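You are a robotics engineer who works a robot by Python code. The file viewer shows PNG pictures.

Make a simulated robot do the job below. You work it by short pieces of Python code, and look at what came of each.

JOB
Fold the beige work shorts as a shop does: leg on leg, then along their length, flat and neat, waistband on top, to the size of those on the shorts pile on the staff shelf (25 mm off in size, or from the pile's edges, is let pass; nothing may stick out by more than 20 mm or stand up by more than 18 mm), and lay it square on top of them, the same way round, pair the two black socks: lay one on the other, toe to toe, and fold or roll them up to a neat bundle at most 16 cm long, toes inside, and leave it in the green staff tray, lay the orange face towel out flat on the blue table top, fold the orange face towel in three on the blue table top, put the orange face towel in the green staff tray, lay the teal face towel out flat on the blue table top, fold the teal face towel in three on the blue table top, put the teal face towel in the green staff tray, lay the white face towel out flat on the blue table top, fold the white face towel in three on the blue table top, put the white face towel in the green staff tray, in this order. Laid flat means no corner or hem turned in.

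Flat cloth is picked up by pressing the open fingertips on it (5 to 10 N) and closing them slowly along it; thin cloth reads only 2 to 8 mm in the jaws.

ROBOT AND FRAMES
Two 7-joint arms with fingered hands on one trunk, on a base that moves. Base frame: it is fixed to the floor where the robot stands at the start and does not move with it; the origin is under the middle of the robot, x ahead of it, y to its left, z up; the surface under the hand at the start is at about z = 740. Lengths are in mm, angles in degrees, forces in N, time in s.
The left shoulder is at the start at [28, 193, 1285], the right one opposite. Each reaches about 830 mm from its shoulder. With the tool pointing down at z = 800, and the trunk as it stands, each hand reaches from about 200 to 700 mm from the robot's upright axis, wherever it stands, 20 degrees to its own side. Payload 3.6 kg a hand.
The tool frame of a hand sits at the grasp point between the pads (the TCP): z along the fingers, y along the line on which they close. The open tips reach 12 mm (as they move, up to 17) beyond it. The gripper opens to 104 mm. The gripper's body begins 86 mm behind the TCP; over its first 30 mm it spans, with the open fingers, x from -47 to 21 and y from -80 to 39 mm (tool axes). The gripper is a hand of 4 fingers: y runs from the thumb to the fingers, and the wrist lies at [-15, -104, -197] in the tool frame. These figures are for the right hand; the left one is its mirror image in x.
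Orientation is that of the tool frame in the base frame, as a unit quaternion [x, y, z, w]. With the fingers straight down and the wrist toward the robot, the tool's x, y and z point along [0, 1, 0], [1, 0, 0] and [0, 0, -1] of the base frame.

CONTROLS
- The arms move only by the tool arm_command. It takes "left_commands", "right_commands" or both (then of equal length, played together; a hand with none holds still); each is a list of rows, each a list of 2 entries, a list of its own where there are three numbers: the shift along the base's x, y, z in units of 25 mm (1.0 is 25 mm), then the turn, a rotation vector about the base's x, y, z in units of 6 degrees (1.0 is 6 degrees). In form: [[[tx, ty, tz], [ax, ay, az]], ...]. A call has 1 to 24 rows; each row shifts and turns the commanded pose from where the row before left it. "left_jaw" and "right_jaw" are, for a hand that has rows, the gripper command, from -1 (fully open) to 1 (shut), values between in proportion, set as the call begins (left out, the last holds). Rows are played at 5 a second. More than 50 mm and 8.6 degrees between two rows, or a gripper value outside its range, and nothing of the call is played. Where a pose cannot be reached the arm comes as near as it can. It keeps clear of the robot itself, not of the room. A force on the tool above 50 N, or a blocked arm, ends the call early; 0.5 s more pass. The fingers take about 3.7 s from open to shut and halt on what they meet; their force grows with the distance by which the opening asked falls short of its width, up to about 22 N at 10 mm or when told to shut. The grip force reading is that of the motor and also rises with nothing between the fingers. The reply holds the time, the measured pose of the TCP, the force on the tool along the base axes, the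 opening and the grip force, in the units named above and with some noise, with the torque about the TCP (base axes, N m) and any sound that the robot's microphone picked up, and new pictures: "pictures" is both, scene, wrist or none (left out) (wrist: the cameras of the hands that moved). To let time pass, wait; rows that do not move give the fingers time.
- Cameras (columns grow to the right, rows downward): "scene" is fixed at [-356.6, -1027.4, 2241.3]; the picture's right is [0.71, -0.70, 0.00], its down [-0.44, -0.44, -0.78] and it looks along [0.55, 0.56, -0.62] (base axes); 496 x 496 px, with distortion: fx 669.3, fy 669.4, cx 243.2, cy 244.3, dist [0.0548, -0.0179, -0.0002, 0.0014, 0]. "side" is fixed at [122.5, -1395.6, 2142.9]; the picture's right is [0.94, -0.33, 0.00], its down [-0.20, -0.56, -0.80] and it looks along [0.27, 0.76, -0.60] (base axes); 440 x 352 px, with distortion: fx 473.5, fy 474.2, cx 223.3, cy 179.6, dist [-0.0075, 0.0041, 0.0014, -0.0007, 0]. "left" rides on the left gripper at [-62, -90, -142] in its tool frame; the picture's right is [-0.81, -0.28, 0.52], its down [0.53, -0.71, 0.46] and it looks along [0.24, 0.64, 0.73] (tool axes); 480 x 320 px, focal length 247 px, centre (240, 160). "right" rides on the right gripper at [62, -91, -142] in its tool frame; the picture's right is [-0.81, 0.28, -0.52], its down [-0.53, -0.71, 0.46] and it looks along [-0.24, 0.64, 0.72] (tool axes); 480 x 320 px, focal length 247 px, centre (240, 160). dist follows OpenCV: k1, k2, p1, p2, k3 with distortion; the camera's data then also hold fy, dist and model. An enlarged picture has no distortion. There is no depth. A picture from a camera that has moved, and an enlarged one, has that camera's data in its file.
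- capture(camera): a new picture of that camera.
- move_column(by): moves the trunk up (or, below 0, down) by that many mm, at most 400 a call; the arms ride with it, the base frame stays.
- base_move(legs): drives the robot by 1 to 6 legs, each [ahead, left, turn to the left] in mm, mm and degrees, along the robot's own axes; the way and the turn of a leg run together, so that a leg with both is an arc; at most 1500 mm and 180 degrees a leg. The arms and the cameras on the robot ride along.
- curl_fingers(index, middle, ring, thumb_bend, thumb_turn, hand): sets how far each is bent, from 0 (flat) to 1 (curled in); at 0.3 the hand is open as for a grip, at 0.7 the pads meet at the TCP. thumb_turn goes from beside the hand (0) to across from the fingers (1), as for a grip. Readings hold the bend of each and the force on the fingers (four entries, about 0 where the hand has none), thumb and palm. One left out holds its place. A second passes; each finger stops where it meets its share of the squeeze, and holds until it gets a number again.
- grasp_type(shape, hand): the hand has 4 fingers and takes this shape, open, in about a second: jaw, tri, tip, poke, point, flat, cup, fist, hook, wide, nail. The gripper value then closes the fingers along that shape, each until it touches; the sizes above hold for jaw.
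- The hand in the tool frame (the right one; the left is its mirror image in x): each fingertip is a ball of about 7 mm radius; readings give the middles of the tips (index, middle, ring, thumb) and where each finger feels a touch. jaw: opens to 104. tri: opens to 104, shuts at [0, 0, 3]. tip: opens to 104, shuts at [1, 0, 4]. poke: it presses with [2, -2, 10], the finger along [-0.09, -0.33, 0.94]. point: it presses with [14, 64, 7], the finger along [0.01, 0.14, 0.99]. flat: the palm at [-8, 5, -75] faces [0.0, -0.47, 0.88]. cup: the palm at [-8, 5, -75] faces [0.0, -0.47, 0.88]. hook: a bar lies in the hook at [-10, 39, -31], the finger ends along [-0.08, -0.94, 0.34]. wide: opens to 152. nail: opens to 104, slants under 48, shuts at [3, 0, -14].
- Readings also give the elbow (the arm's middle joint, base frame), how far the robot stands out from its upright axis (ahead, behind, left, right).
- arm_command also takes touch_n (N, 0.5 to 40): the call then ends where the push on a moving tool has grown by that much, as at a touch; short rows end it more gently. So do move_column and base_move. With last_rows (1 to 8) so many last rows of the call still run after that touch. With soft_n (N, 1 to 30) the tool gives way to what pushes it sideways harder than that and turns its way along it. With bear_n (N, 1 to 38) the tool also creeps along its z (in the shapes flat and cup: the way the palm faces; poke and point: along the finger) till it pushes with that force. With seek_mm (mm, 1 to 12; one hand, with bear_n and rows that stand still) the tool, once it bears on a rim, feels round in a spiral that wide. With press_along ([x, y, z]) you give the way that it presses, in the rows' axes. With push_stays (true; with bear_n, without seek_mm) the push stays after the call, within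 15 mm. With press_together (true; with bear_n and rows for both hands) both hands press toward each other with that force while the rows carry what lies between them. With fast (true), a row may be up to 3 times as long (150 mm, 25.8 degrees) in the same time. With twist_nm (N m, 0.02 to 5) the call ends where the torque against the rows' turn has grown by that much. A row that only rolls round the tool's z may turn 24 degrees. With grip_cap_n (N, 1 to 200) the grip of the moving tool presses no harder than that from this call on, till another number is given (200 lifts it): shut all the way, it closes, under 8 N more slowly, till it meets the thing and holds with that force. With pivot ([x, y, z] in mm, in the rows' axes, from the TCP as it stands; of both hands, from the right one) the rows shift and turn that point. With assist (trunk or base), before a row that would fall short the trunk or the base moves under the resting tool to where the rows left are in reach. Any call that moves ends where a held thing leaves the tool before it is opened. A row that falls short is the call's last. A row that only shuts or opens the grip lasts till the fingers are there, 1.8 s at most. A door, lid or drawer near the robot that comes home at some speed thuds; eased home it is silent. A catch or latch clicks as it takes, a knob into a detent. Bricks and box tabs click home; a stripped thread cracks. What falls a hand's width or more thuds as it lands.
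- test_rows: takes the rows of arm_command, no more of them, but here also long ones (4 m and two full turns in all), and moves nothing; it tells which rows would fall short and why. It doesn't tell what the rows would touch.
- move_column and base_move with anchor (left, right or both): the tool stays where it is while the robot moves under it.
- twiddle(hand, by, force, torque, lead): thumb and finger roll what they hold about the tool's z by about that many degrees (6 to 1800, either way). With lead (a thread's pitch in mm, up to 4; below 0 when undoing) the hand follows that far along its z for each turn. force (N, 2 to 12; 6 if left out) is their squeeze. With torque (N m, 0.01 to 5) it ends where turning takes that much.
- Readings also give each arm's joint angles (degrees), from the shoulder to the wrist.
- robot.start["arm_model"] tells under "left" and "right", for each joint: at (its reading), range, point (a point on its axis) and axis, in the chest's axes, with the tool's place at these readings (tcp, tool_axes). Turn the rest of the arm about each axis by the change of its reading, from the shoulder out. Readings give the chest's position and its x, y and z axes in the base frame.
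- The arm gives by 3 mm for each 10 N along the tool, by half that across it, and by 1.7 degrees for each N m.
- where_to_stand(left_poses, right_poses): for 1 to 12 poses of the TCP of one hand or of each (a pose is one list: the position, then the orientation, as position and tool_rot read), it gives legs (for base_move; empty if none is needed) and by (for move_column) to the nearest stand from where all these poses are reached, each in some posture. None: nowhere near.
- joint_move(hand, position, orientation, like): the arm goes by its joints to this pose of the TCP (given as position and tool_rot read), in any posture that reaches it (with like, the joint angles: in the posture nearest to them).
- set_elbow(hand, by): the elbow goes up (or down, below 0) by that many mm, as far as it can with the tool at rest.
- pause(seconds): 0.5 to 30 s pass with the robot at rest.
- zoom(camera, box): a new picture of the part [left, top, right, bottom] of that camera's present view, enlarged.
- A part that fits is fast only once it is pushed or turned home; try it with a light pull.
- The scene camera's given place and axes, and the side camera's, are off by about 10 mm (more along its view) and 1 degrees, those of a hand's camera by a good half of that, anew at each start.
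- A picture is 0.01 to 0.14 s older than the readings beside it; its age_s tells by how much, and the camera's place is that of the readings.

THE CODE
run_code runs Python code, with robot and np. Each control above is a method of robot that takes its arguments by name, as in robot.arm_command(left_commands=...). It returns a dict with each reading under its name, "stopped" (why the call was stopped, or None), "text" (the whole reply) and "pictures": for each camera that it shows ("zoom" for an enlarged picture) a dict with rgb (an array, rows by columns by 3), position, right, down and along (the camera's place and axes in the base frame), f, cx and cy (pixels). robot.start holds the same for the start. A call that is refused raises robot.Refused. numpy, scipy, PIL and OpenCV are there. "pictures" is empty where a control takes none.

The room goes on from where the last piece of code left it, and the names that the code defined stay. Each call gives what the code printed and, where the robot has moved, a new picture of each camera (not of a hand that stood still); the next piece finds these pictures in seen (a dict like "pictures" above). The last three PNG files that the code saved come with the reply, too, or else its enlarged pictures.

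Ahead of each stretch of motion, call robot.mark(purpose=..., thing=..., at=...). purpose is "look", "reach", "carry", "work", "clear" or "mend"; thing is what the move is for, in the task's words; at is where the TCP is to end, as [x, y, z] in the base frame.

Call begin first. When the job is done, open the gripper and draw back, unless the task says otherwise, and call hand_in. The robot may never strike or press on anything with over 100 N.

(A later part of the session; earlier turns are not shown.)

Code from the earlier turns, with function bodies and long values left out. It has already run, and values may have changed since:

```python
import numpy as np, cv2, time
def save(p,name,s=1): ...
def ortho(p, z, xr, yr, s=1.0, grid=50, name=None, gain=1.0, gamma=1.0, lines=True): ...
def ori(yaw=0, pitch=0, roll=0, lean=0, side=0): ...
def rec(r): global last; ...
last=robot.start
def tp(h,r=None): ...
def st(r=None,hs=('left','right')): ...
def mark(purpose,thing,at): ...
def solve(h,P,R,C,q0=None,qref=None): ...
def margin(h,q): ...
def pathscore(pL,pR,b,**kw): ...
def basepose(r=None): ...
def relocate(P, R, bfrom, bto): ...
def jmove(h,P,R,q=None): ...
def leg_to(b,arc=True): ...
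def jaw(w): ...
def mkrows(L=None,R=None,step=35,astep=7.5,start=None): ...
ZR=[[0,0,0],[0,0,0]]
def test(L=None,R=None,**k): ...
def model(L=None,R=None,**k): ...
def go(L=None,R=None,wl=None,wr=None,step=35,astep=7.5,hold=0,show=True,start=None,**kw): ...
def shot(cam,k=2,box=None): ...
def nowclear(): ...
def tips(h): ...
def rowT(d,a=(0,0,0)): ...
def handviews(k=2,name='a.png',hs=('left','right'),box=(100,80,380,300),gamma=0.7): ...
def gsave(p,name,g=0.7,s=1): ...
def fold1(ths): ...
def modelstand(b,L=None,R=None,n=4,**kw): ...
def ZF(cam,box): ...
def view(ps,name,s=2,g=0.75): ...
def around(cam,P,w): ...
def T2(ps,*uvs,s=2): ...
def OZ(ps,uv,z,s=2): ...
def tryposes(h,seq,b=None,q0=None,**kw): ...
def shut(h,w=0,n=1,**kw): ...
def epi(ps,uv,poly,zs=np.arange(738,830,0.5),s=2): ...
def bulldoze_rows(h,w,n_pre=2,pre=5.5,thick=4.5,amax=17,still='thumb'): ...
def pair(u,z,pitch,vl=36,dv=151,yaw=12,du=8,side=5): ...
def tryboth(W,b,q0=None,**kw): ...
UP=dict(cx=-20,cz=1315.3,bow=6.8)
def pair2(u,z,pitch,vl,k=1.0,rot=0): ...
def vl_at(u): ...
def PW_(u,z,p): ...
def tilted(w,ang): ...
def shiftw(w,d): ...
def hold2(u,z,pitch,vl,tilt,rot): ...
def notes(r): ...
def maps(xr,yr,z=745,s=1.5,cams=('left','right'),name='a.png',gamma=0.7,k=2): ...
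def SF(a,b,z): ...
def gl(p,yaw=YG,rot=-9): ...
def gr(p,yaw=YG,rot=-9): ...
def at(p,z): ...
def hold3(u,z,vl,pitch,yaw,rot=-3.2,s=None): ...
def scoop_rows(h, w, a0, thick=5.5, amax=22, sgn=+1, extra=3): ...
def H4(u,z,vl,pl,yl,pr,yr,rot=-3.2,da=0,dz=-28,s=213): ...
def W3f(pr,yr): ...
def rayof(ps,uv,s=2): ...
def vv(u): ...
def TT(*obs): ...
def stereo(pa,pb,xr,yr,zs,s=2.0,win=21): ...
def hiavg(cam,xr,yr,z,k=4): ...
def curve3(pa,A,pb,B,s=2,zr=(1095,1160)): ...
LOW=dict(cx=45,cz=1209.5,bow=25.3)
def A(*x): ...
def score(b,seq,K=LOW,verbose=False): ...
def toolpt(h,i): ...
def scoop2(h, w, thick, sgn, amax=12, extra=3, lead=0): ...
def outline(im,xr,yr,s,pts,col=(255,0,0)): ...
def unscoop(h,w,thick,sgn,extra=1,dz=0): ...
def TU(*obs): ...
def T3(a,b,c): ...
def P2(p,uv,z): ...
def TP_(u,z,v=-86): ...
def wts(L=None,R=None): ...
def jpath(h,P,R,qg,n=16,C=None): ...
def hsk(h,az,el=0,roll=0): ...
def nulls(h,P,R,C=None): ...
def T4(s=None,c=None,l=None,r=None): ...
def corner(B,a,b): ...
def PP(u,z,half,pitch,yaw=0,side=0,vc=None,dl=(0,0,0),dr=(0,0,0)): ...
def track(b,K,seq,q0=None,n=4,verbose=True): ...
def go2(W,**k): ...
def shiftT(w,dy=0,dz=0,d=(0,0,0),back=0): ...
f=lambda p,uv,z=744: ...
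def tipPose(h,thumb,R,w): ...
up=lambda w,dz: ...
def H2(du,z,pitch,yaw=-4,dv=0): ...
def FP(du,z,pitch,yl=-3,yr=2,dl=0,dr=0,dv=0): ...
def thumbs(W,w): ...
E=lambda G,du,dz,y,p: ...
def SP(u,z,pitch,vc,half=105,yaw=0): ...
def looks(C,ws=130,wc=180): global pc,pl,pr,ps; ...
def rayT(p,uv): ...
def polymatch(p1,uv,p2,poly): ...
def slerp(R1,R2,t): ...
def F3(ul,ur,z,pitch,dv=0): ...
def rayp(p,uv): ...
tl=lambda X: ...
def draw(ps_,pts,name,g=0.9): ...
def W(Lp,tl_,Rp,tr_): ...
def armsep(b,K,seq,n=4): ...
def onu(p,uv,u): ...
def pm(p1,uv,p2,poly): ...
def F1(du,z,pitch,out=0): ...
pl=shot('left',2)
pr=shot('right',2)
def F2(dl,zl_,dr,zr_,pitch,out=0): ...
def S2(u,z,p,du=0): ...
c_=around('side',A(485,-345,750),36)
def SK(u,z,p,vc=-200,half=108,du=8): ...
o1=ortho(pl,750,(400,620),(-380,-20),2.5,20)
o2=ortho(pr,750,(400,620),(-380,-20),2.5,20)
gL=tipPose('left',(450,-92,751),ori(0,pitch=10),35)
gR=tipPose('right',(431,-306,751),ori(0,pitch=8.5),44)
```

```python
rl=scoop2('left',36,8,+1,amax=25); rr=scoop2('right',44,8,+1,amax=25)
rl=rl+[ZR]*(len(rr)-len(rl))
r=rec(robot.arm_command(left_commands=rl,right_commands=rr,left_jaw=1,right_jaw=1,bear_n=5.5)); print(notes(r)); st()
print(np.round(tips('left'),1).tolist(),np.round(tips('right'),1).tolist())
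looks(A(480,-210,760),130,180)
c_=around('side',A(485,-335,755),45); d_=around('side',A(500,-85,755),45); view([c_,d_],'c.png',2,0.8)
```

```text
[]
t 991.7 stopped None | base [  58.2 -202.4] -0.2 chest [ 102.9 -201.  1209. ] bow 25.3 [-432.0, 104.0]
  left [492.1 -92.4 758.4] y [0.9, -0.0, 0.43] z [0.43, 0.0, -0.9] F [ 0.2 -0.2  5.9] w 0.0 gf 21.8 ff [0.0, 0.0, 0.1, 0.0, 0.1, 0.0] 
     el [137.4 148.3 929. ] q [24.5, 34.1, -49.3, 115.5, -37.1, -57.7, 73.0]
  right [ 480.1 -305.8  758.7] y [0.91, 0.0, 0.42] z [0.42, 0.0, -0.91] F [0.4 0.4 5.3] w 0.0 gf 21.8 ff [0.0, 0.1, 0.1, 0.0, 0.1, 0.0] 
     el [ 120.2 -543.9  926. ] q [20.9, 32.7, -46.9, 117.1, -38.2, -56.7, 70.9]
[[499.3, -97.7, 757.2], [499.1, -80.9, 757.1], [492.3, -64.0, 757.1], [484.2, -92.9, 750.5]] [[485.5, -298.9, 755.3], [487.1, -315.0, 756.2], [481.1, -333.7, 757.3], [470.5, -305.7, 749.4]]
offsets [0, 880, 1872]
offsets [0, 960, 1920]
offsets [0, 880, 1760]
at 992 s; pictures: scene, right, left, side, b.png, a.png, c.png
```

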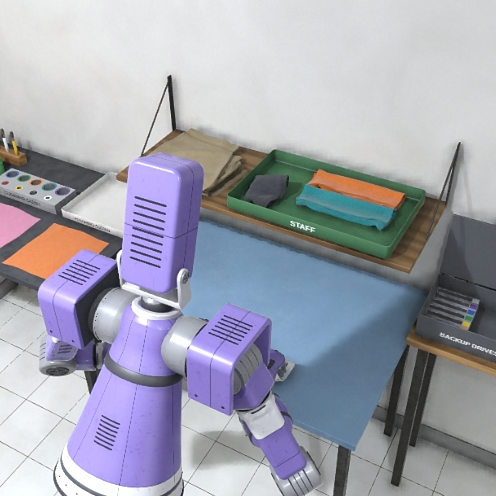

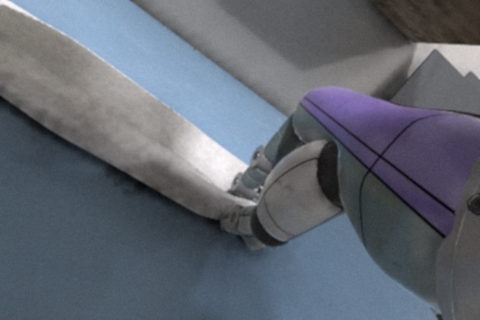

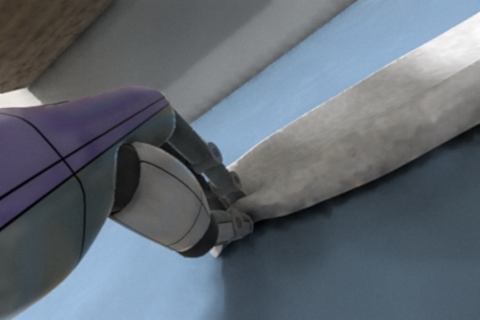

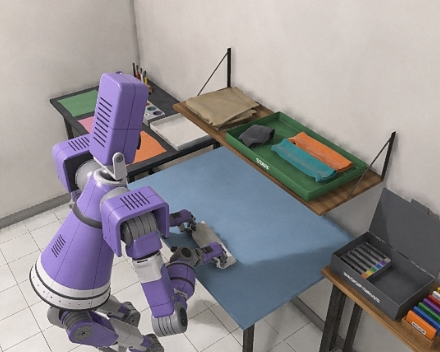

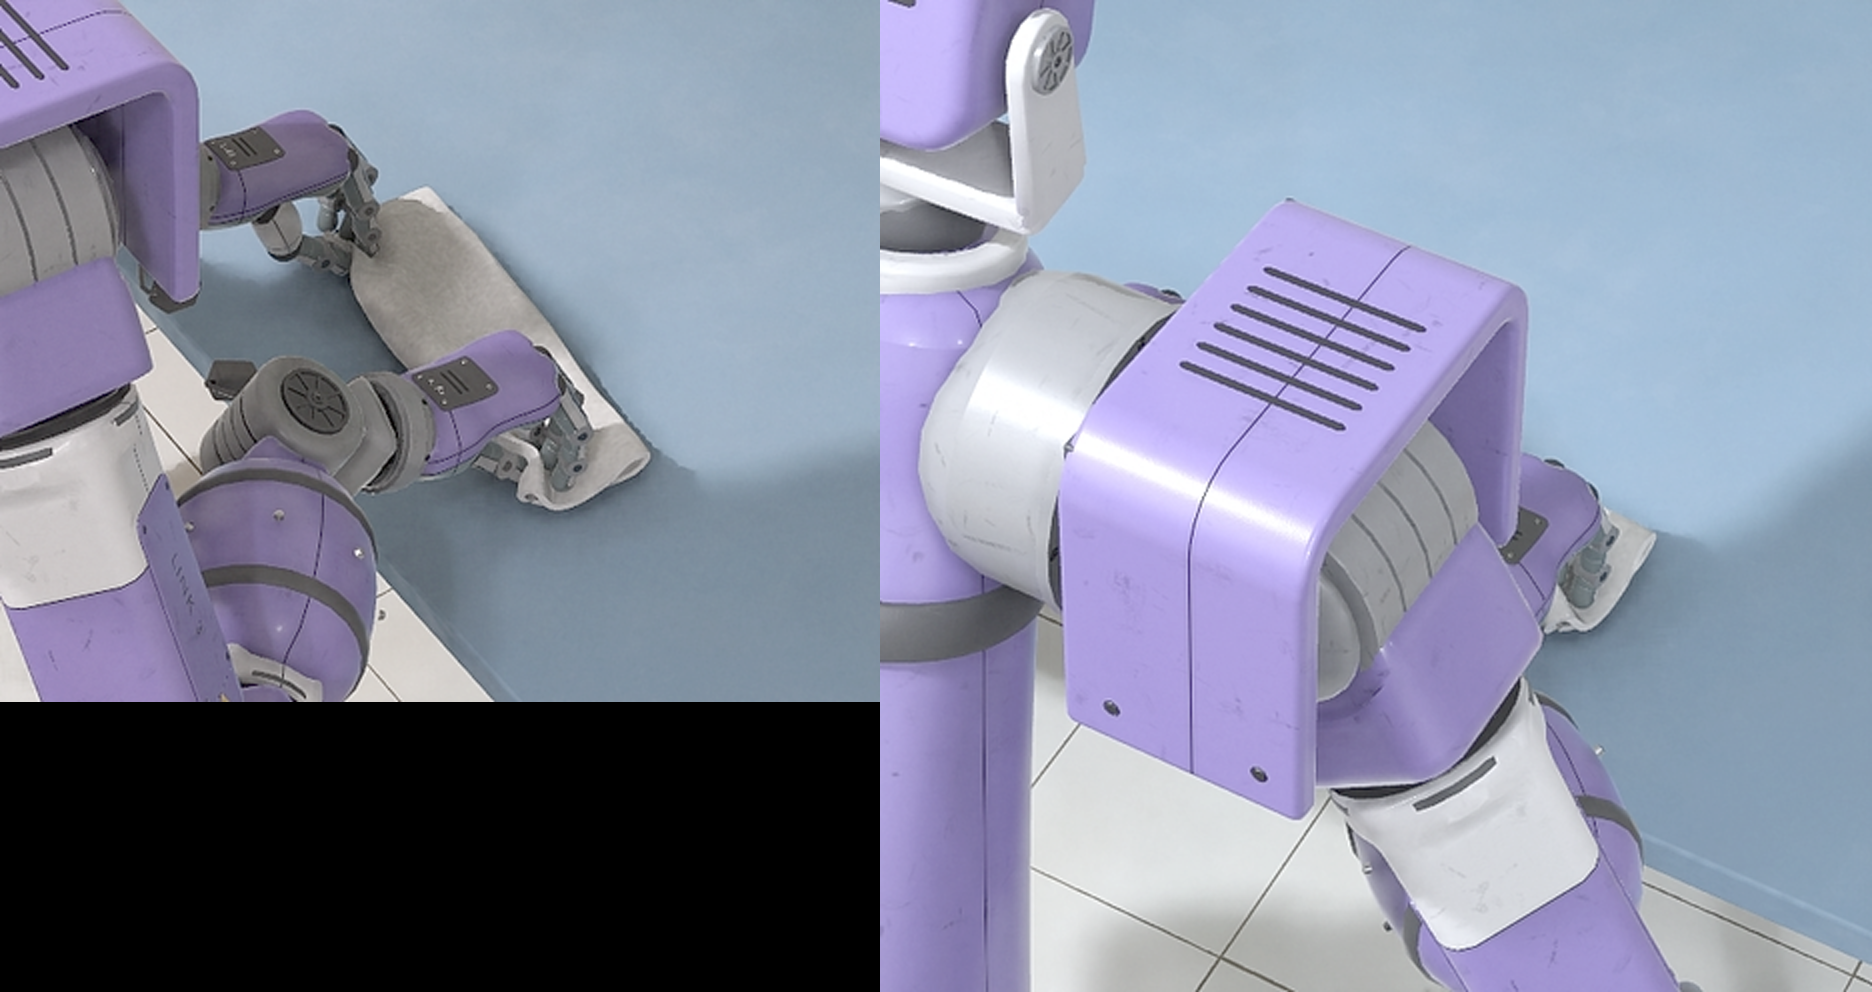

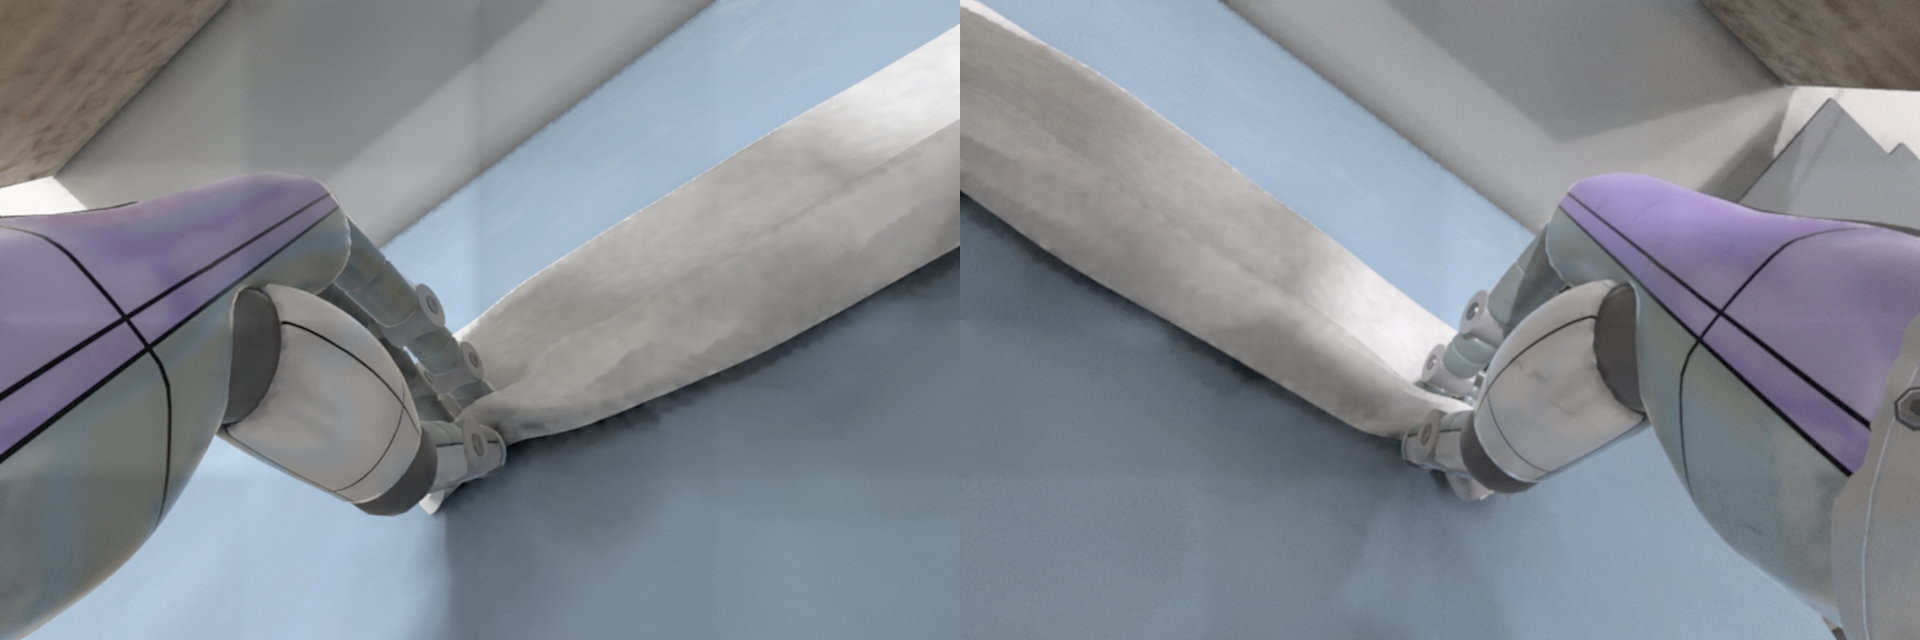

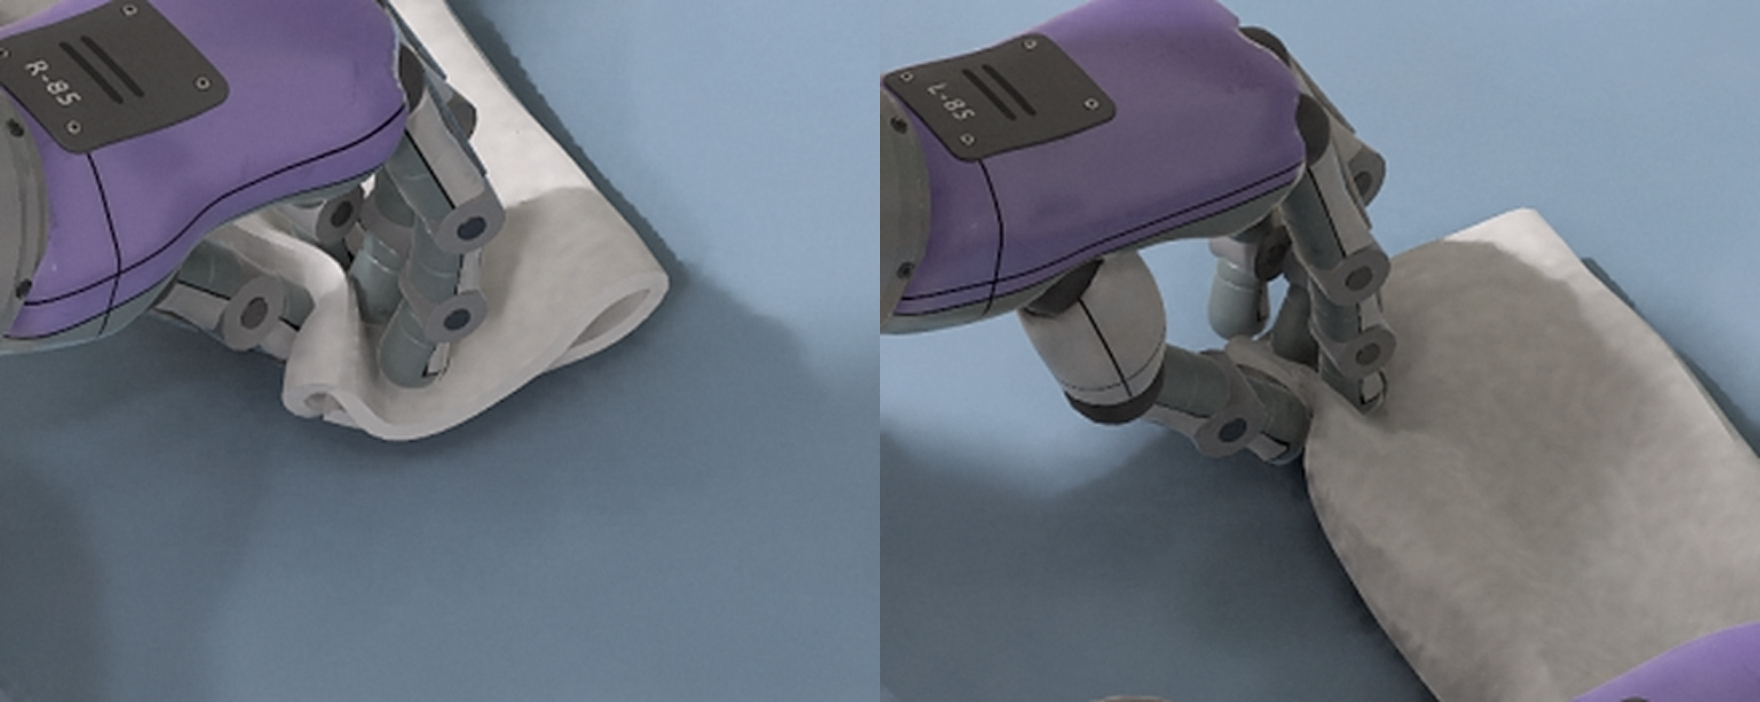

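```python
mark('carry','white face towel',A(765,-340,1120))
VW=-199.1; HW=106.7
def SW(u,z,p,du=0,vc=None,half=None):
    vc=VW if vc is None else vc; half=HW if half is None else half
    return ((A(u+du,vc+half,z),ori(0,pitch=p)),(A(u-du,vc-half,z),ori(0,pitch=p)))
go2([SW(492,775,27,6),SW(515,810,32,5),SW(545,845,36,2),SW(552,880,38,0)],step=[8,14,18,18],hold=1)
looks(A(545,-200,840),130,180)
c_=around('side',A(555,-335,845),55); d_=around('scene',A(555,-335,845),70); view([c_,d_],'c.png',2,0.8)
```

```text
t 994.4 stopped None | base [  58.2 -202.4] -0.2 chest [ 103.6 -200.9 1209.2] bow 25.3 [-432.0, 104.0]
  left [552.1 -91.8 877.8] y [0.79, 0.0, 0.61] z [0.61, 0.0, -0.79] F [ 0.9  0.2 -0.1] w 0.0 gf 22.0 ff [0.1, 0.0, 0.1, 0.0, 0.0, 0.1] 
     el [173.4 149.9 935. ] q [31.9, 34.3, -45.3, 124.6, -35.9, -61.1, 66.7]
  right [ 553.2 -306.2  878.2] y [0.79, -0.0, 0.61] z [0.61, -0.01, -0.79] F [1.1 1.2 0.7] w 0.0 gf 22.0 ff [0.0, 0.0, 0.0, 0.0, 0.0, 0.1] 
     el [ 167.3 -540.5  928. ] q [30.3, 31.7, -43.1, 124.3, -36.2, -60.1, 63.8]
offsets [0, 880, 1872]
offsets [0, 960, 1920]
offsets [0, 880, 1872]
at 995 s; pictures: scene, right, left, side, b.png, a.png, c.png
```

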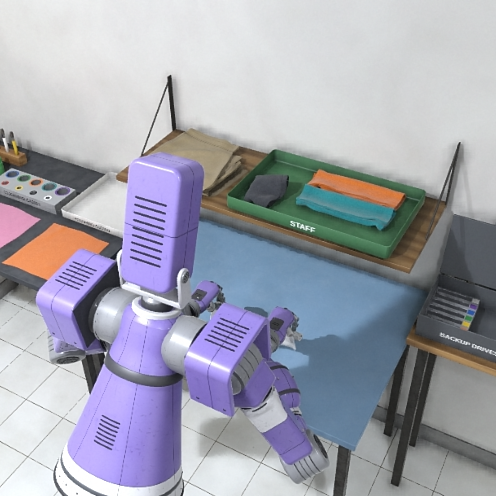

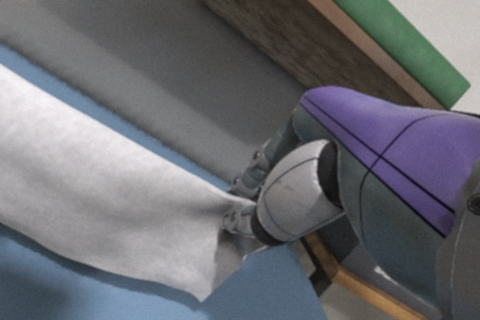

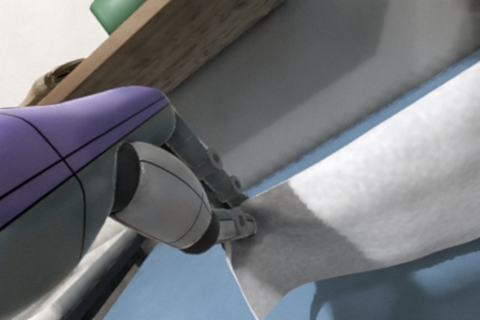

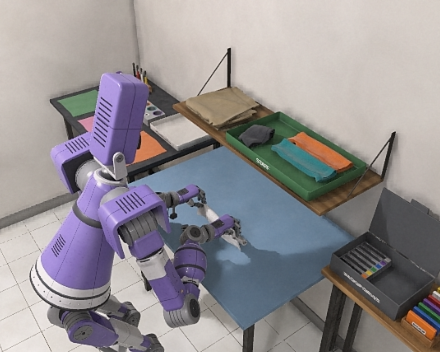

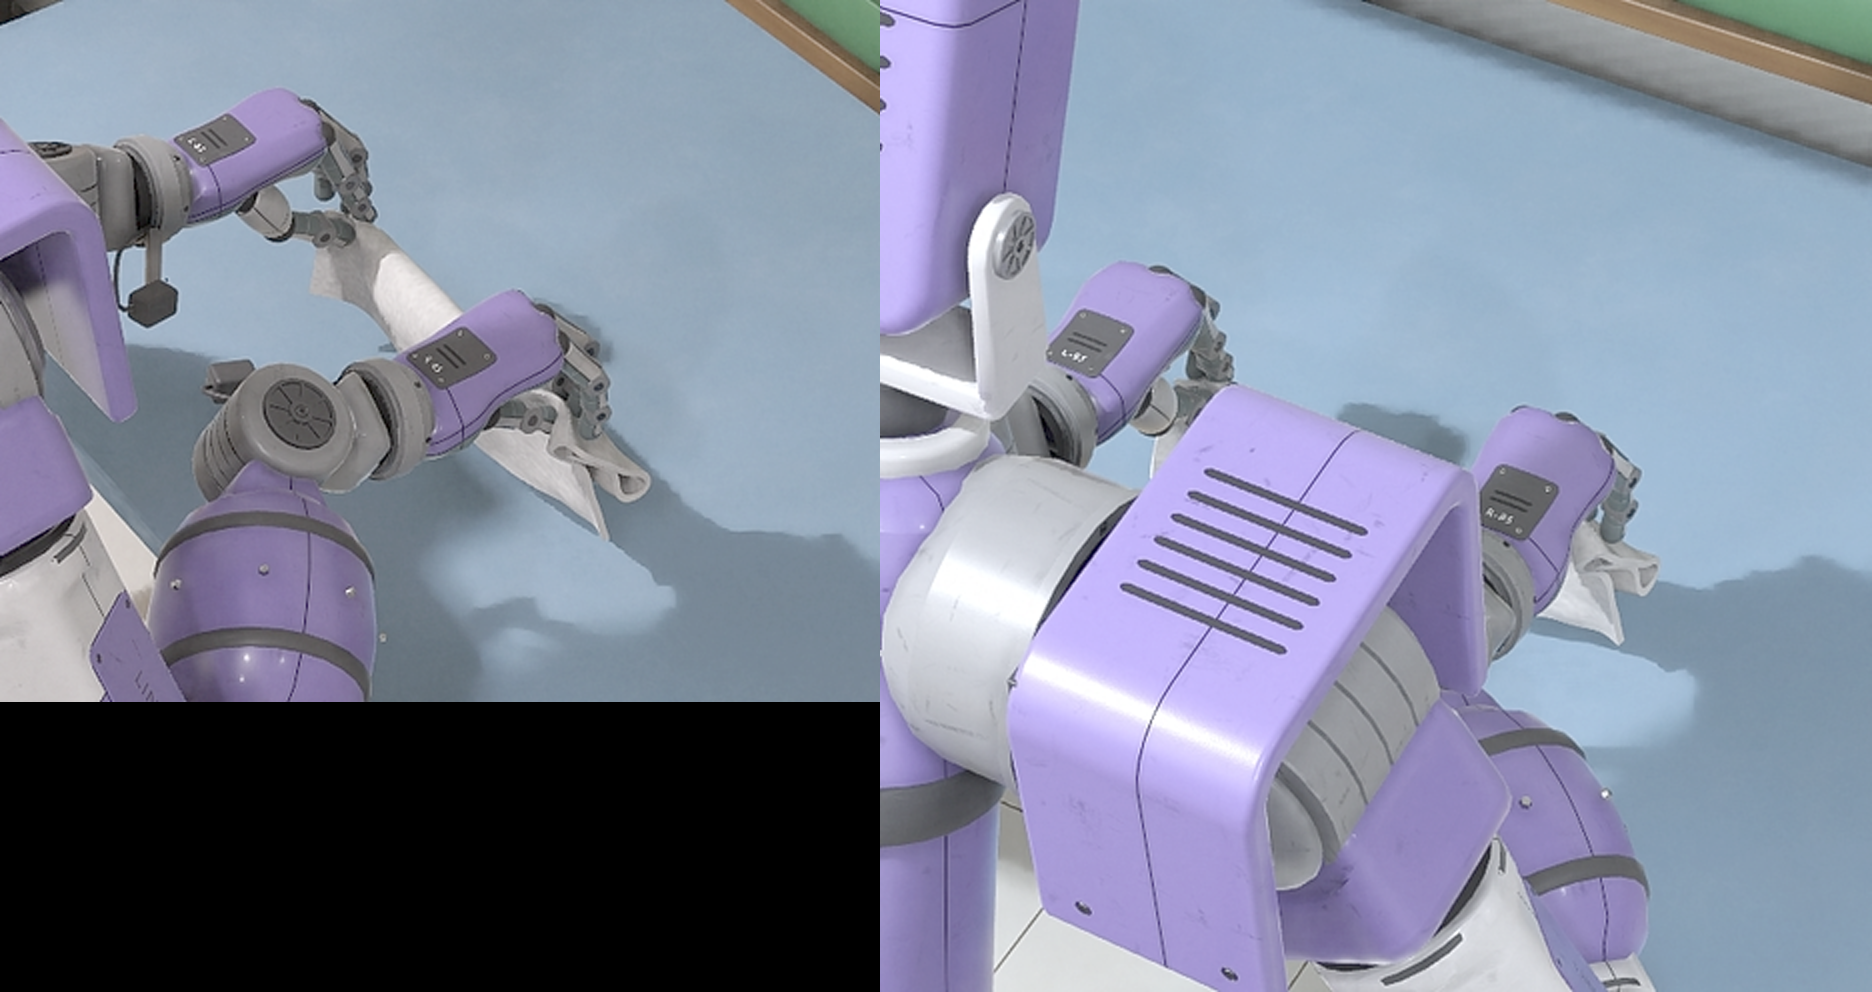

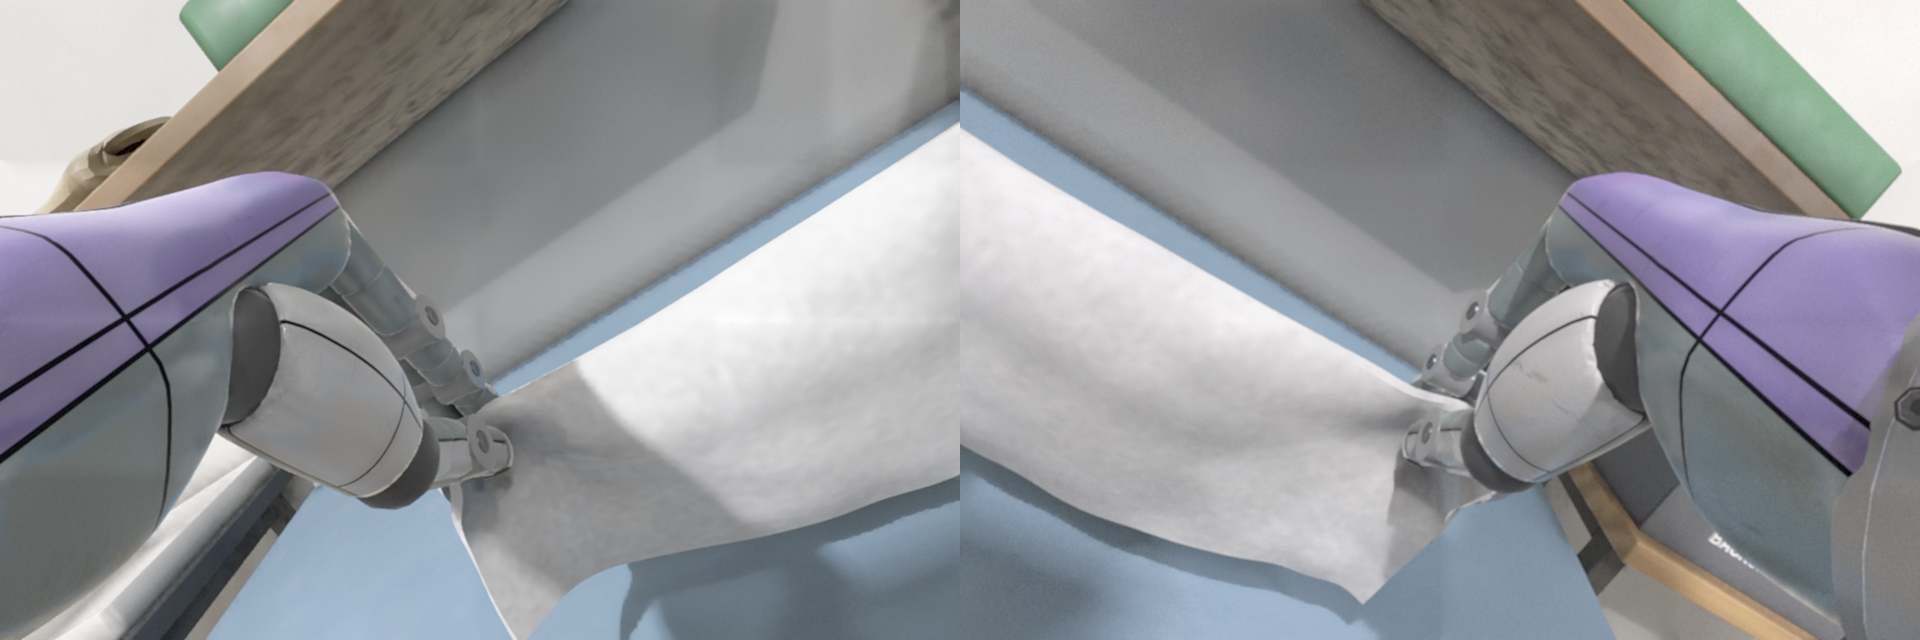

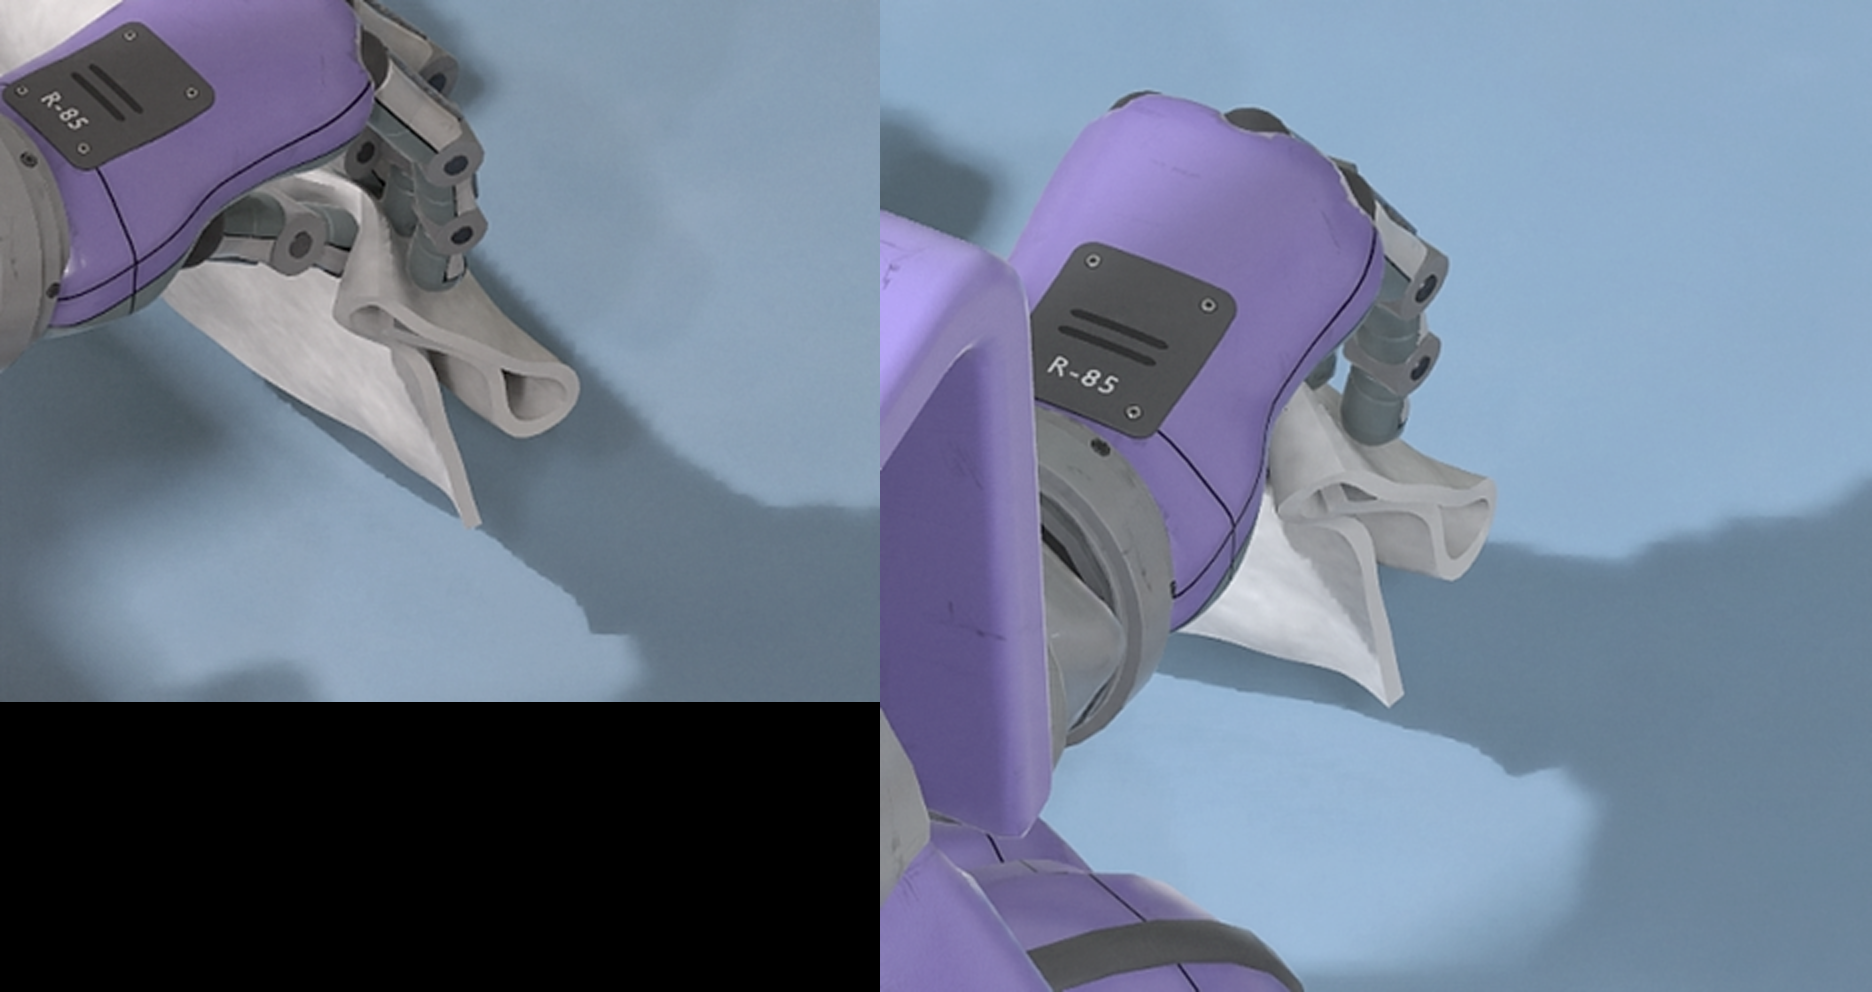

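```python
seq=[SW(783,1236,50,vc=-338),SW(830,1215,46,vc=-338),SW(825,1175,42,vc=-338),SW(795,1148,34,vc=-338),SW(770,1135,28,vc=-338),SW(735,1185,28,vc=-338)]
for b in ([235,-332,0],[200,-332,0],[170,-335,0]):
    print(b,score(b,seq,UP))
score([215,-332,0],seq,UP,verbose=True)
ps=around('side',A(820,-330,1110),130); pc=around('scene',A(820,-330,1110),220)
o1=ortho(ps,1100,(680,1020),(-560,-20),2,20); o2=ortho(pc,1100,(680,1020),(-560,-20),2,20)
save(np.vstack([o1,o2]),'a.png')
```

```text
[235, -332, 0] {'e': 0, 'env': 42, 'body': 157, 'jm': 17, 'arms': 38}
[200, -332, 0] {'e': 0, 'env': 42, 'body': 177, 'jm': 25, 'arms': 37}
[170, -335, 0] {'e': 0, 'env': 42, 'body': 176, 'jm': 31, 'arms': 37}
l e0 [51, 26, -39, 118, -11, -70, 49] ('tray', 7, 107) b174 | r e0 [50, 28, -38, 119, -9, -69, 49] ('tray', 7, 107) b175 | arms 38
l e0 [55, 24, -40, 106, -7, -65, 48] ('tray', 7, 90) b184 | r e0 [54, 26, -39, 106, -6, -64, 48] ('tray', 7, 90) b186 | arms 37
l e0 [52, 24, -41, 105, -7, -65, 49] ('tray', 7, 57) b180 | r e0 [52, 26, -40, 105, -5, -64, 49] ('tray', 7, 57) b181 | arms 37
l e0 [51, 26, -41, 109, 0, -73, 47] ('tray', 7, 44) b179 | r e0 [50, 28, -40, 110, 1, -72, 47] ('tray', 7, 44) b180 | arms 37
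l e0 [51, 27, -41, 113, 5, -79, 47] ('tray', 7, 42) b180 | r e0 [50, 29, -41, 113, 6, -78, 47] ('tray', 7, 42) b181 | arms 37
l e0 [55, 28, -40, 122, 9, -90, 47] ('tray', 7, 101) b168 | r e0 [54, 30, -39, 122, 11, -89, 47] ('tray', 7, 101) b170 | arms 38
at 995 s; pictures: a.png
```

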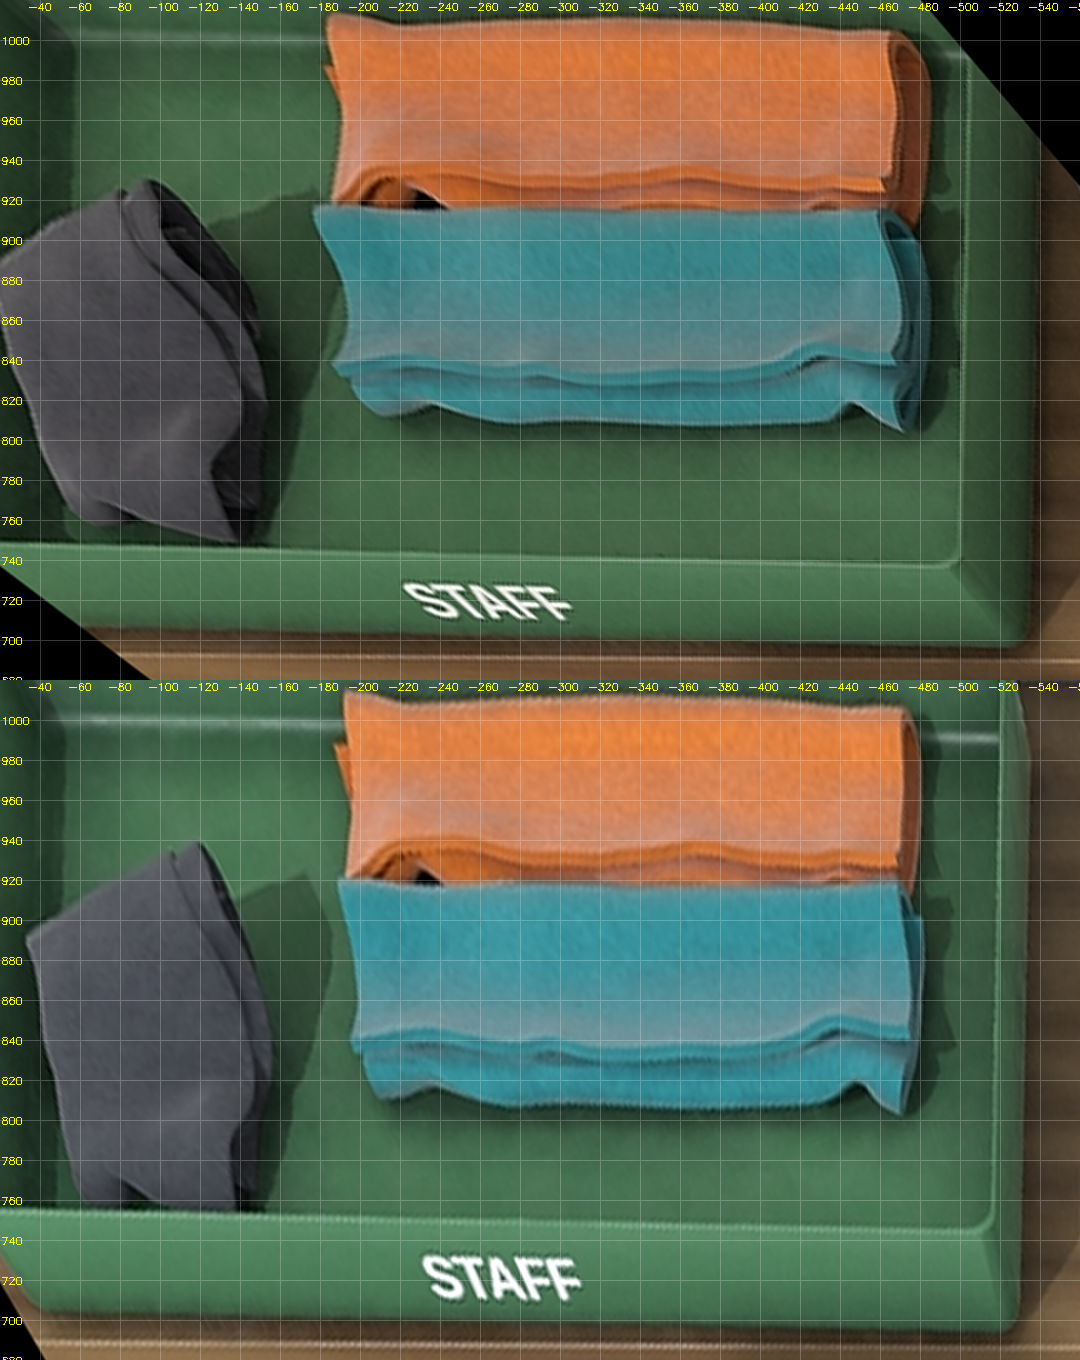

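```python
go2([SW(575,980,44,vc=-201)],step=25,show=False)
r=rec(robot.move_column(by=104)); st()
print(tp('left')[0],tp('right')[0])
if not r['stopped'] and last['left_grip force' if 'left_grip force' in last else [k for k in last if 'left' in k and 'grip' in k][0]]>15:
    go2([SW(598,1170,48,vc=-203),SW(625,1238,50,vc=-204)],step=25)
```

```text
t 998.8 stopped None | base [  58.2 -202.4] -0.2 chest [  41.5 -200.8 1315.3] bow 6.8 [-536.0, 0.0]
  left [ 574.8  -94.2 1082.2] y [0.72, -0.0, 0.69] z [0.69, 0.0, -0.72] F [0.8 0.9 0.6] w 0.0 gf 21.5 ff [0.0, 0.0, 0.0, 0.0, 0.1, 0.0] 
     el [ 137.9   37.3 1013. ] q [16.2, 10.4, -21.6, 120.5, -22.3, -51.8, 31.0]
  right [ 574.4 -307.4 1081.6] y [0.72, -0.0, 0.7] z [0.7, 0.0, -0.72] F [1.4 1.4 1.4] w 0.0 gf 22.0 ff [0.1, 0.0, 0.0, 0.0, 0.0, 0.0] 
     el [ 134.2 -433.2 1011. ] q [15.3, 9.2, -20.7, 120.4, -22.5, -50.5, 29.9]
[ 574.8  -94.2 1082.2] [ 574.4 -307.4 1081.6]
at 999 s; pictures: scene, right, left, side
```

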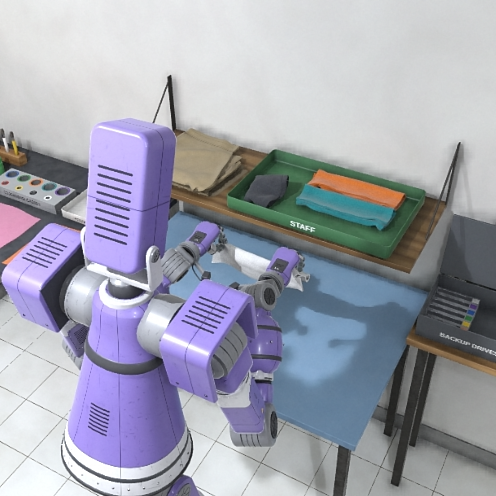

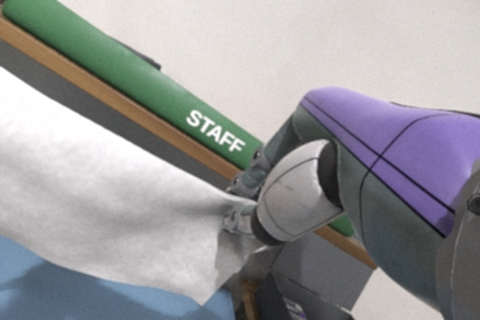

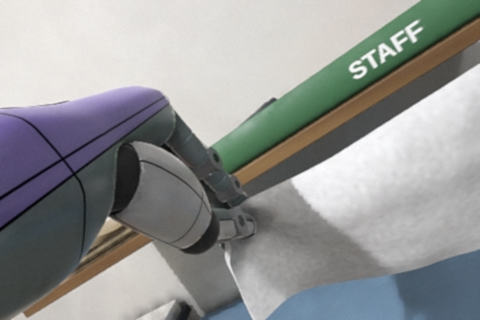

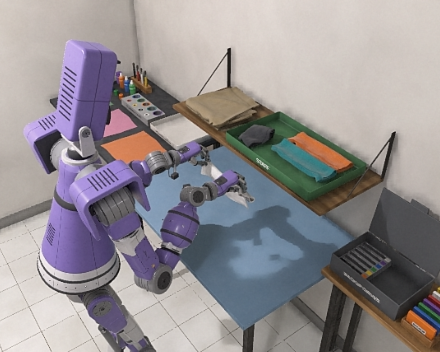

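```python
print([k for k in last if 'left' in k])
c_=around('side',A(575,-335,1045),55); d_=around('scene',A(575,-335,1045),70); view([c_,d_],'c.png',2,0.8)
e_=around('side',A(575,-75,1045),55); g_=around('scene',A(575,-75,1045),70); view([e_,g_],'b.png',2,0.8)
```

```text
['left_position', 'left_tool_rot', 'left_force', 'left_ft_torque', 'left_grip_width', 'left_grip_force', 'left_shape', 'left_bend', 'left_finger forces', 'left_fingertips', 'left_joint angles', 'left_elbow', 'trunk travel left (down, up)']
offsets [0, 880, 1872]
offsets [0, 880, 1872]
at 1000 s; pictures: c.png, b.png
```

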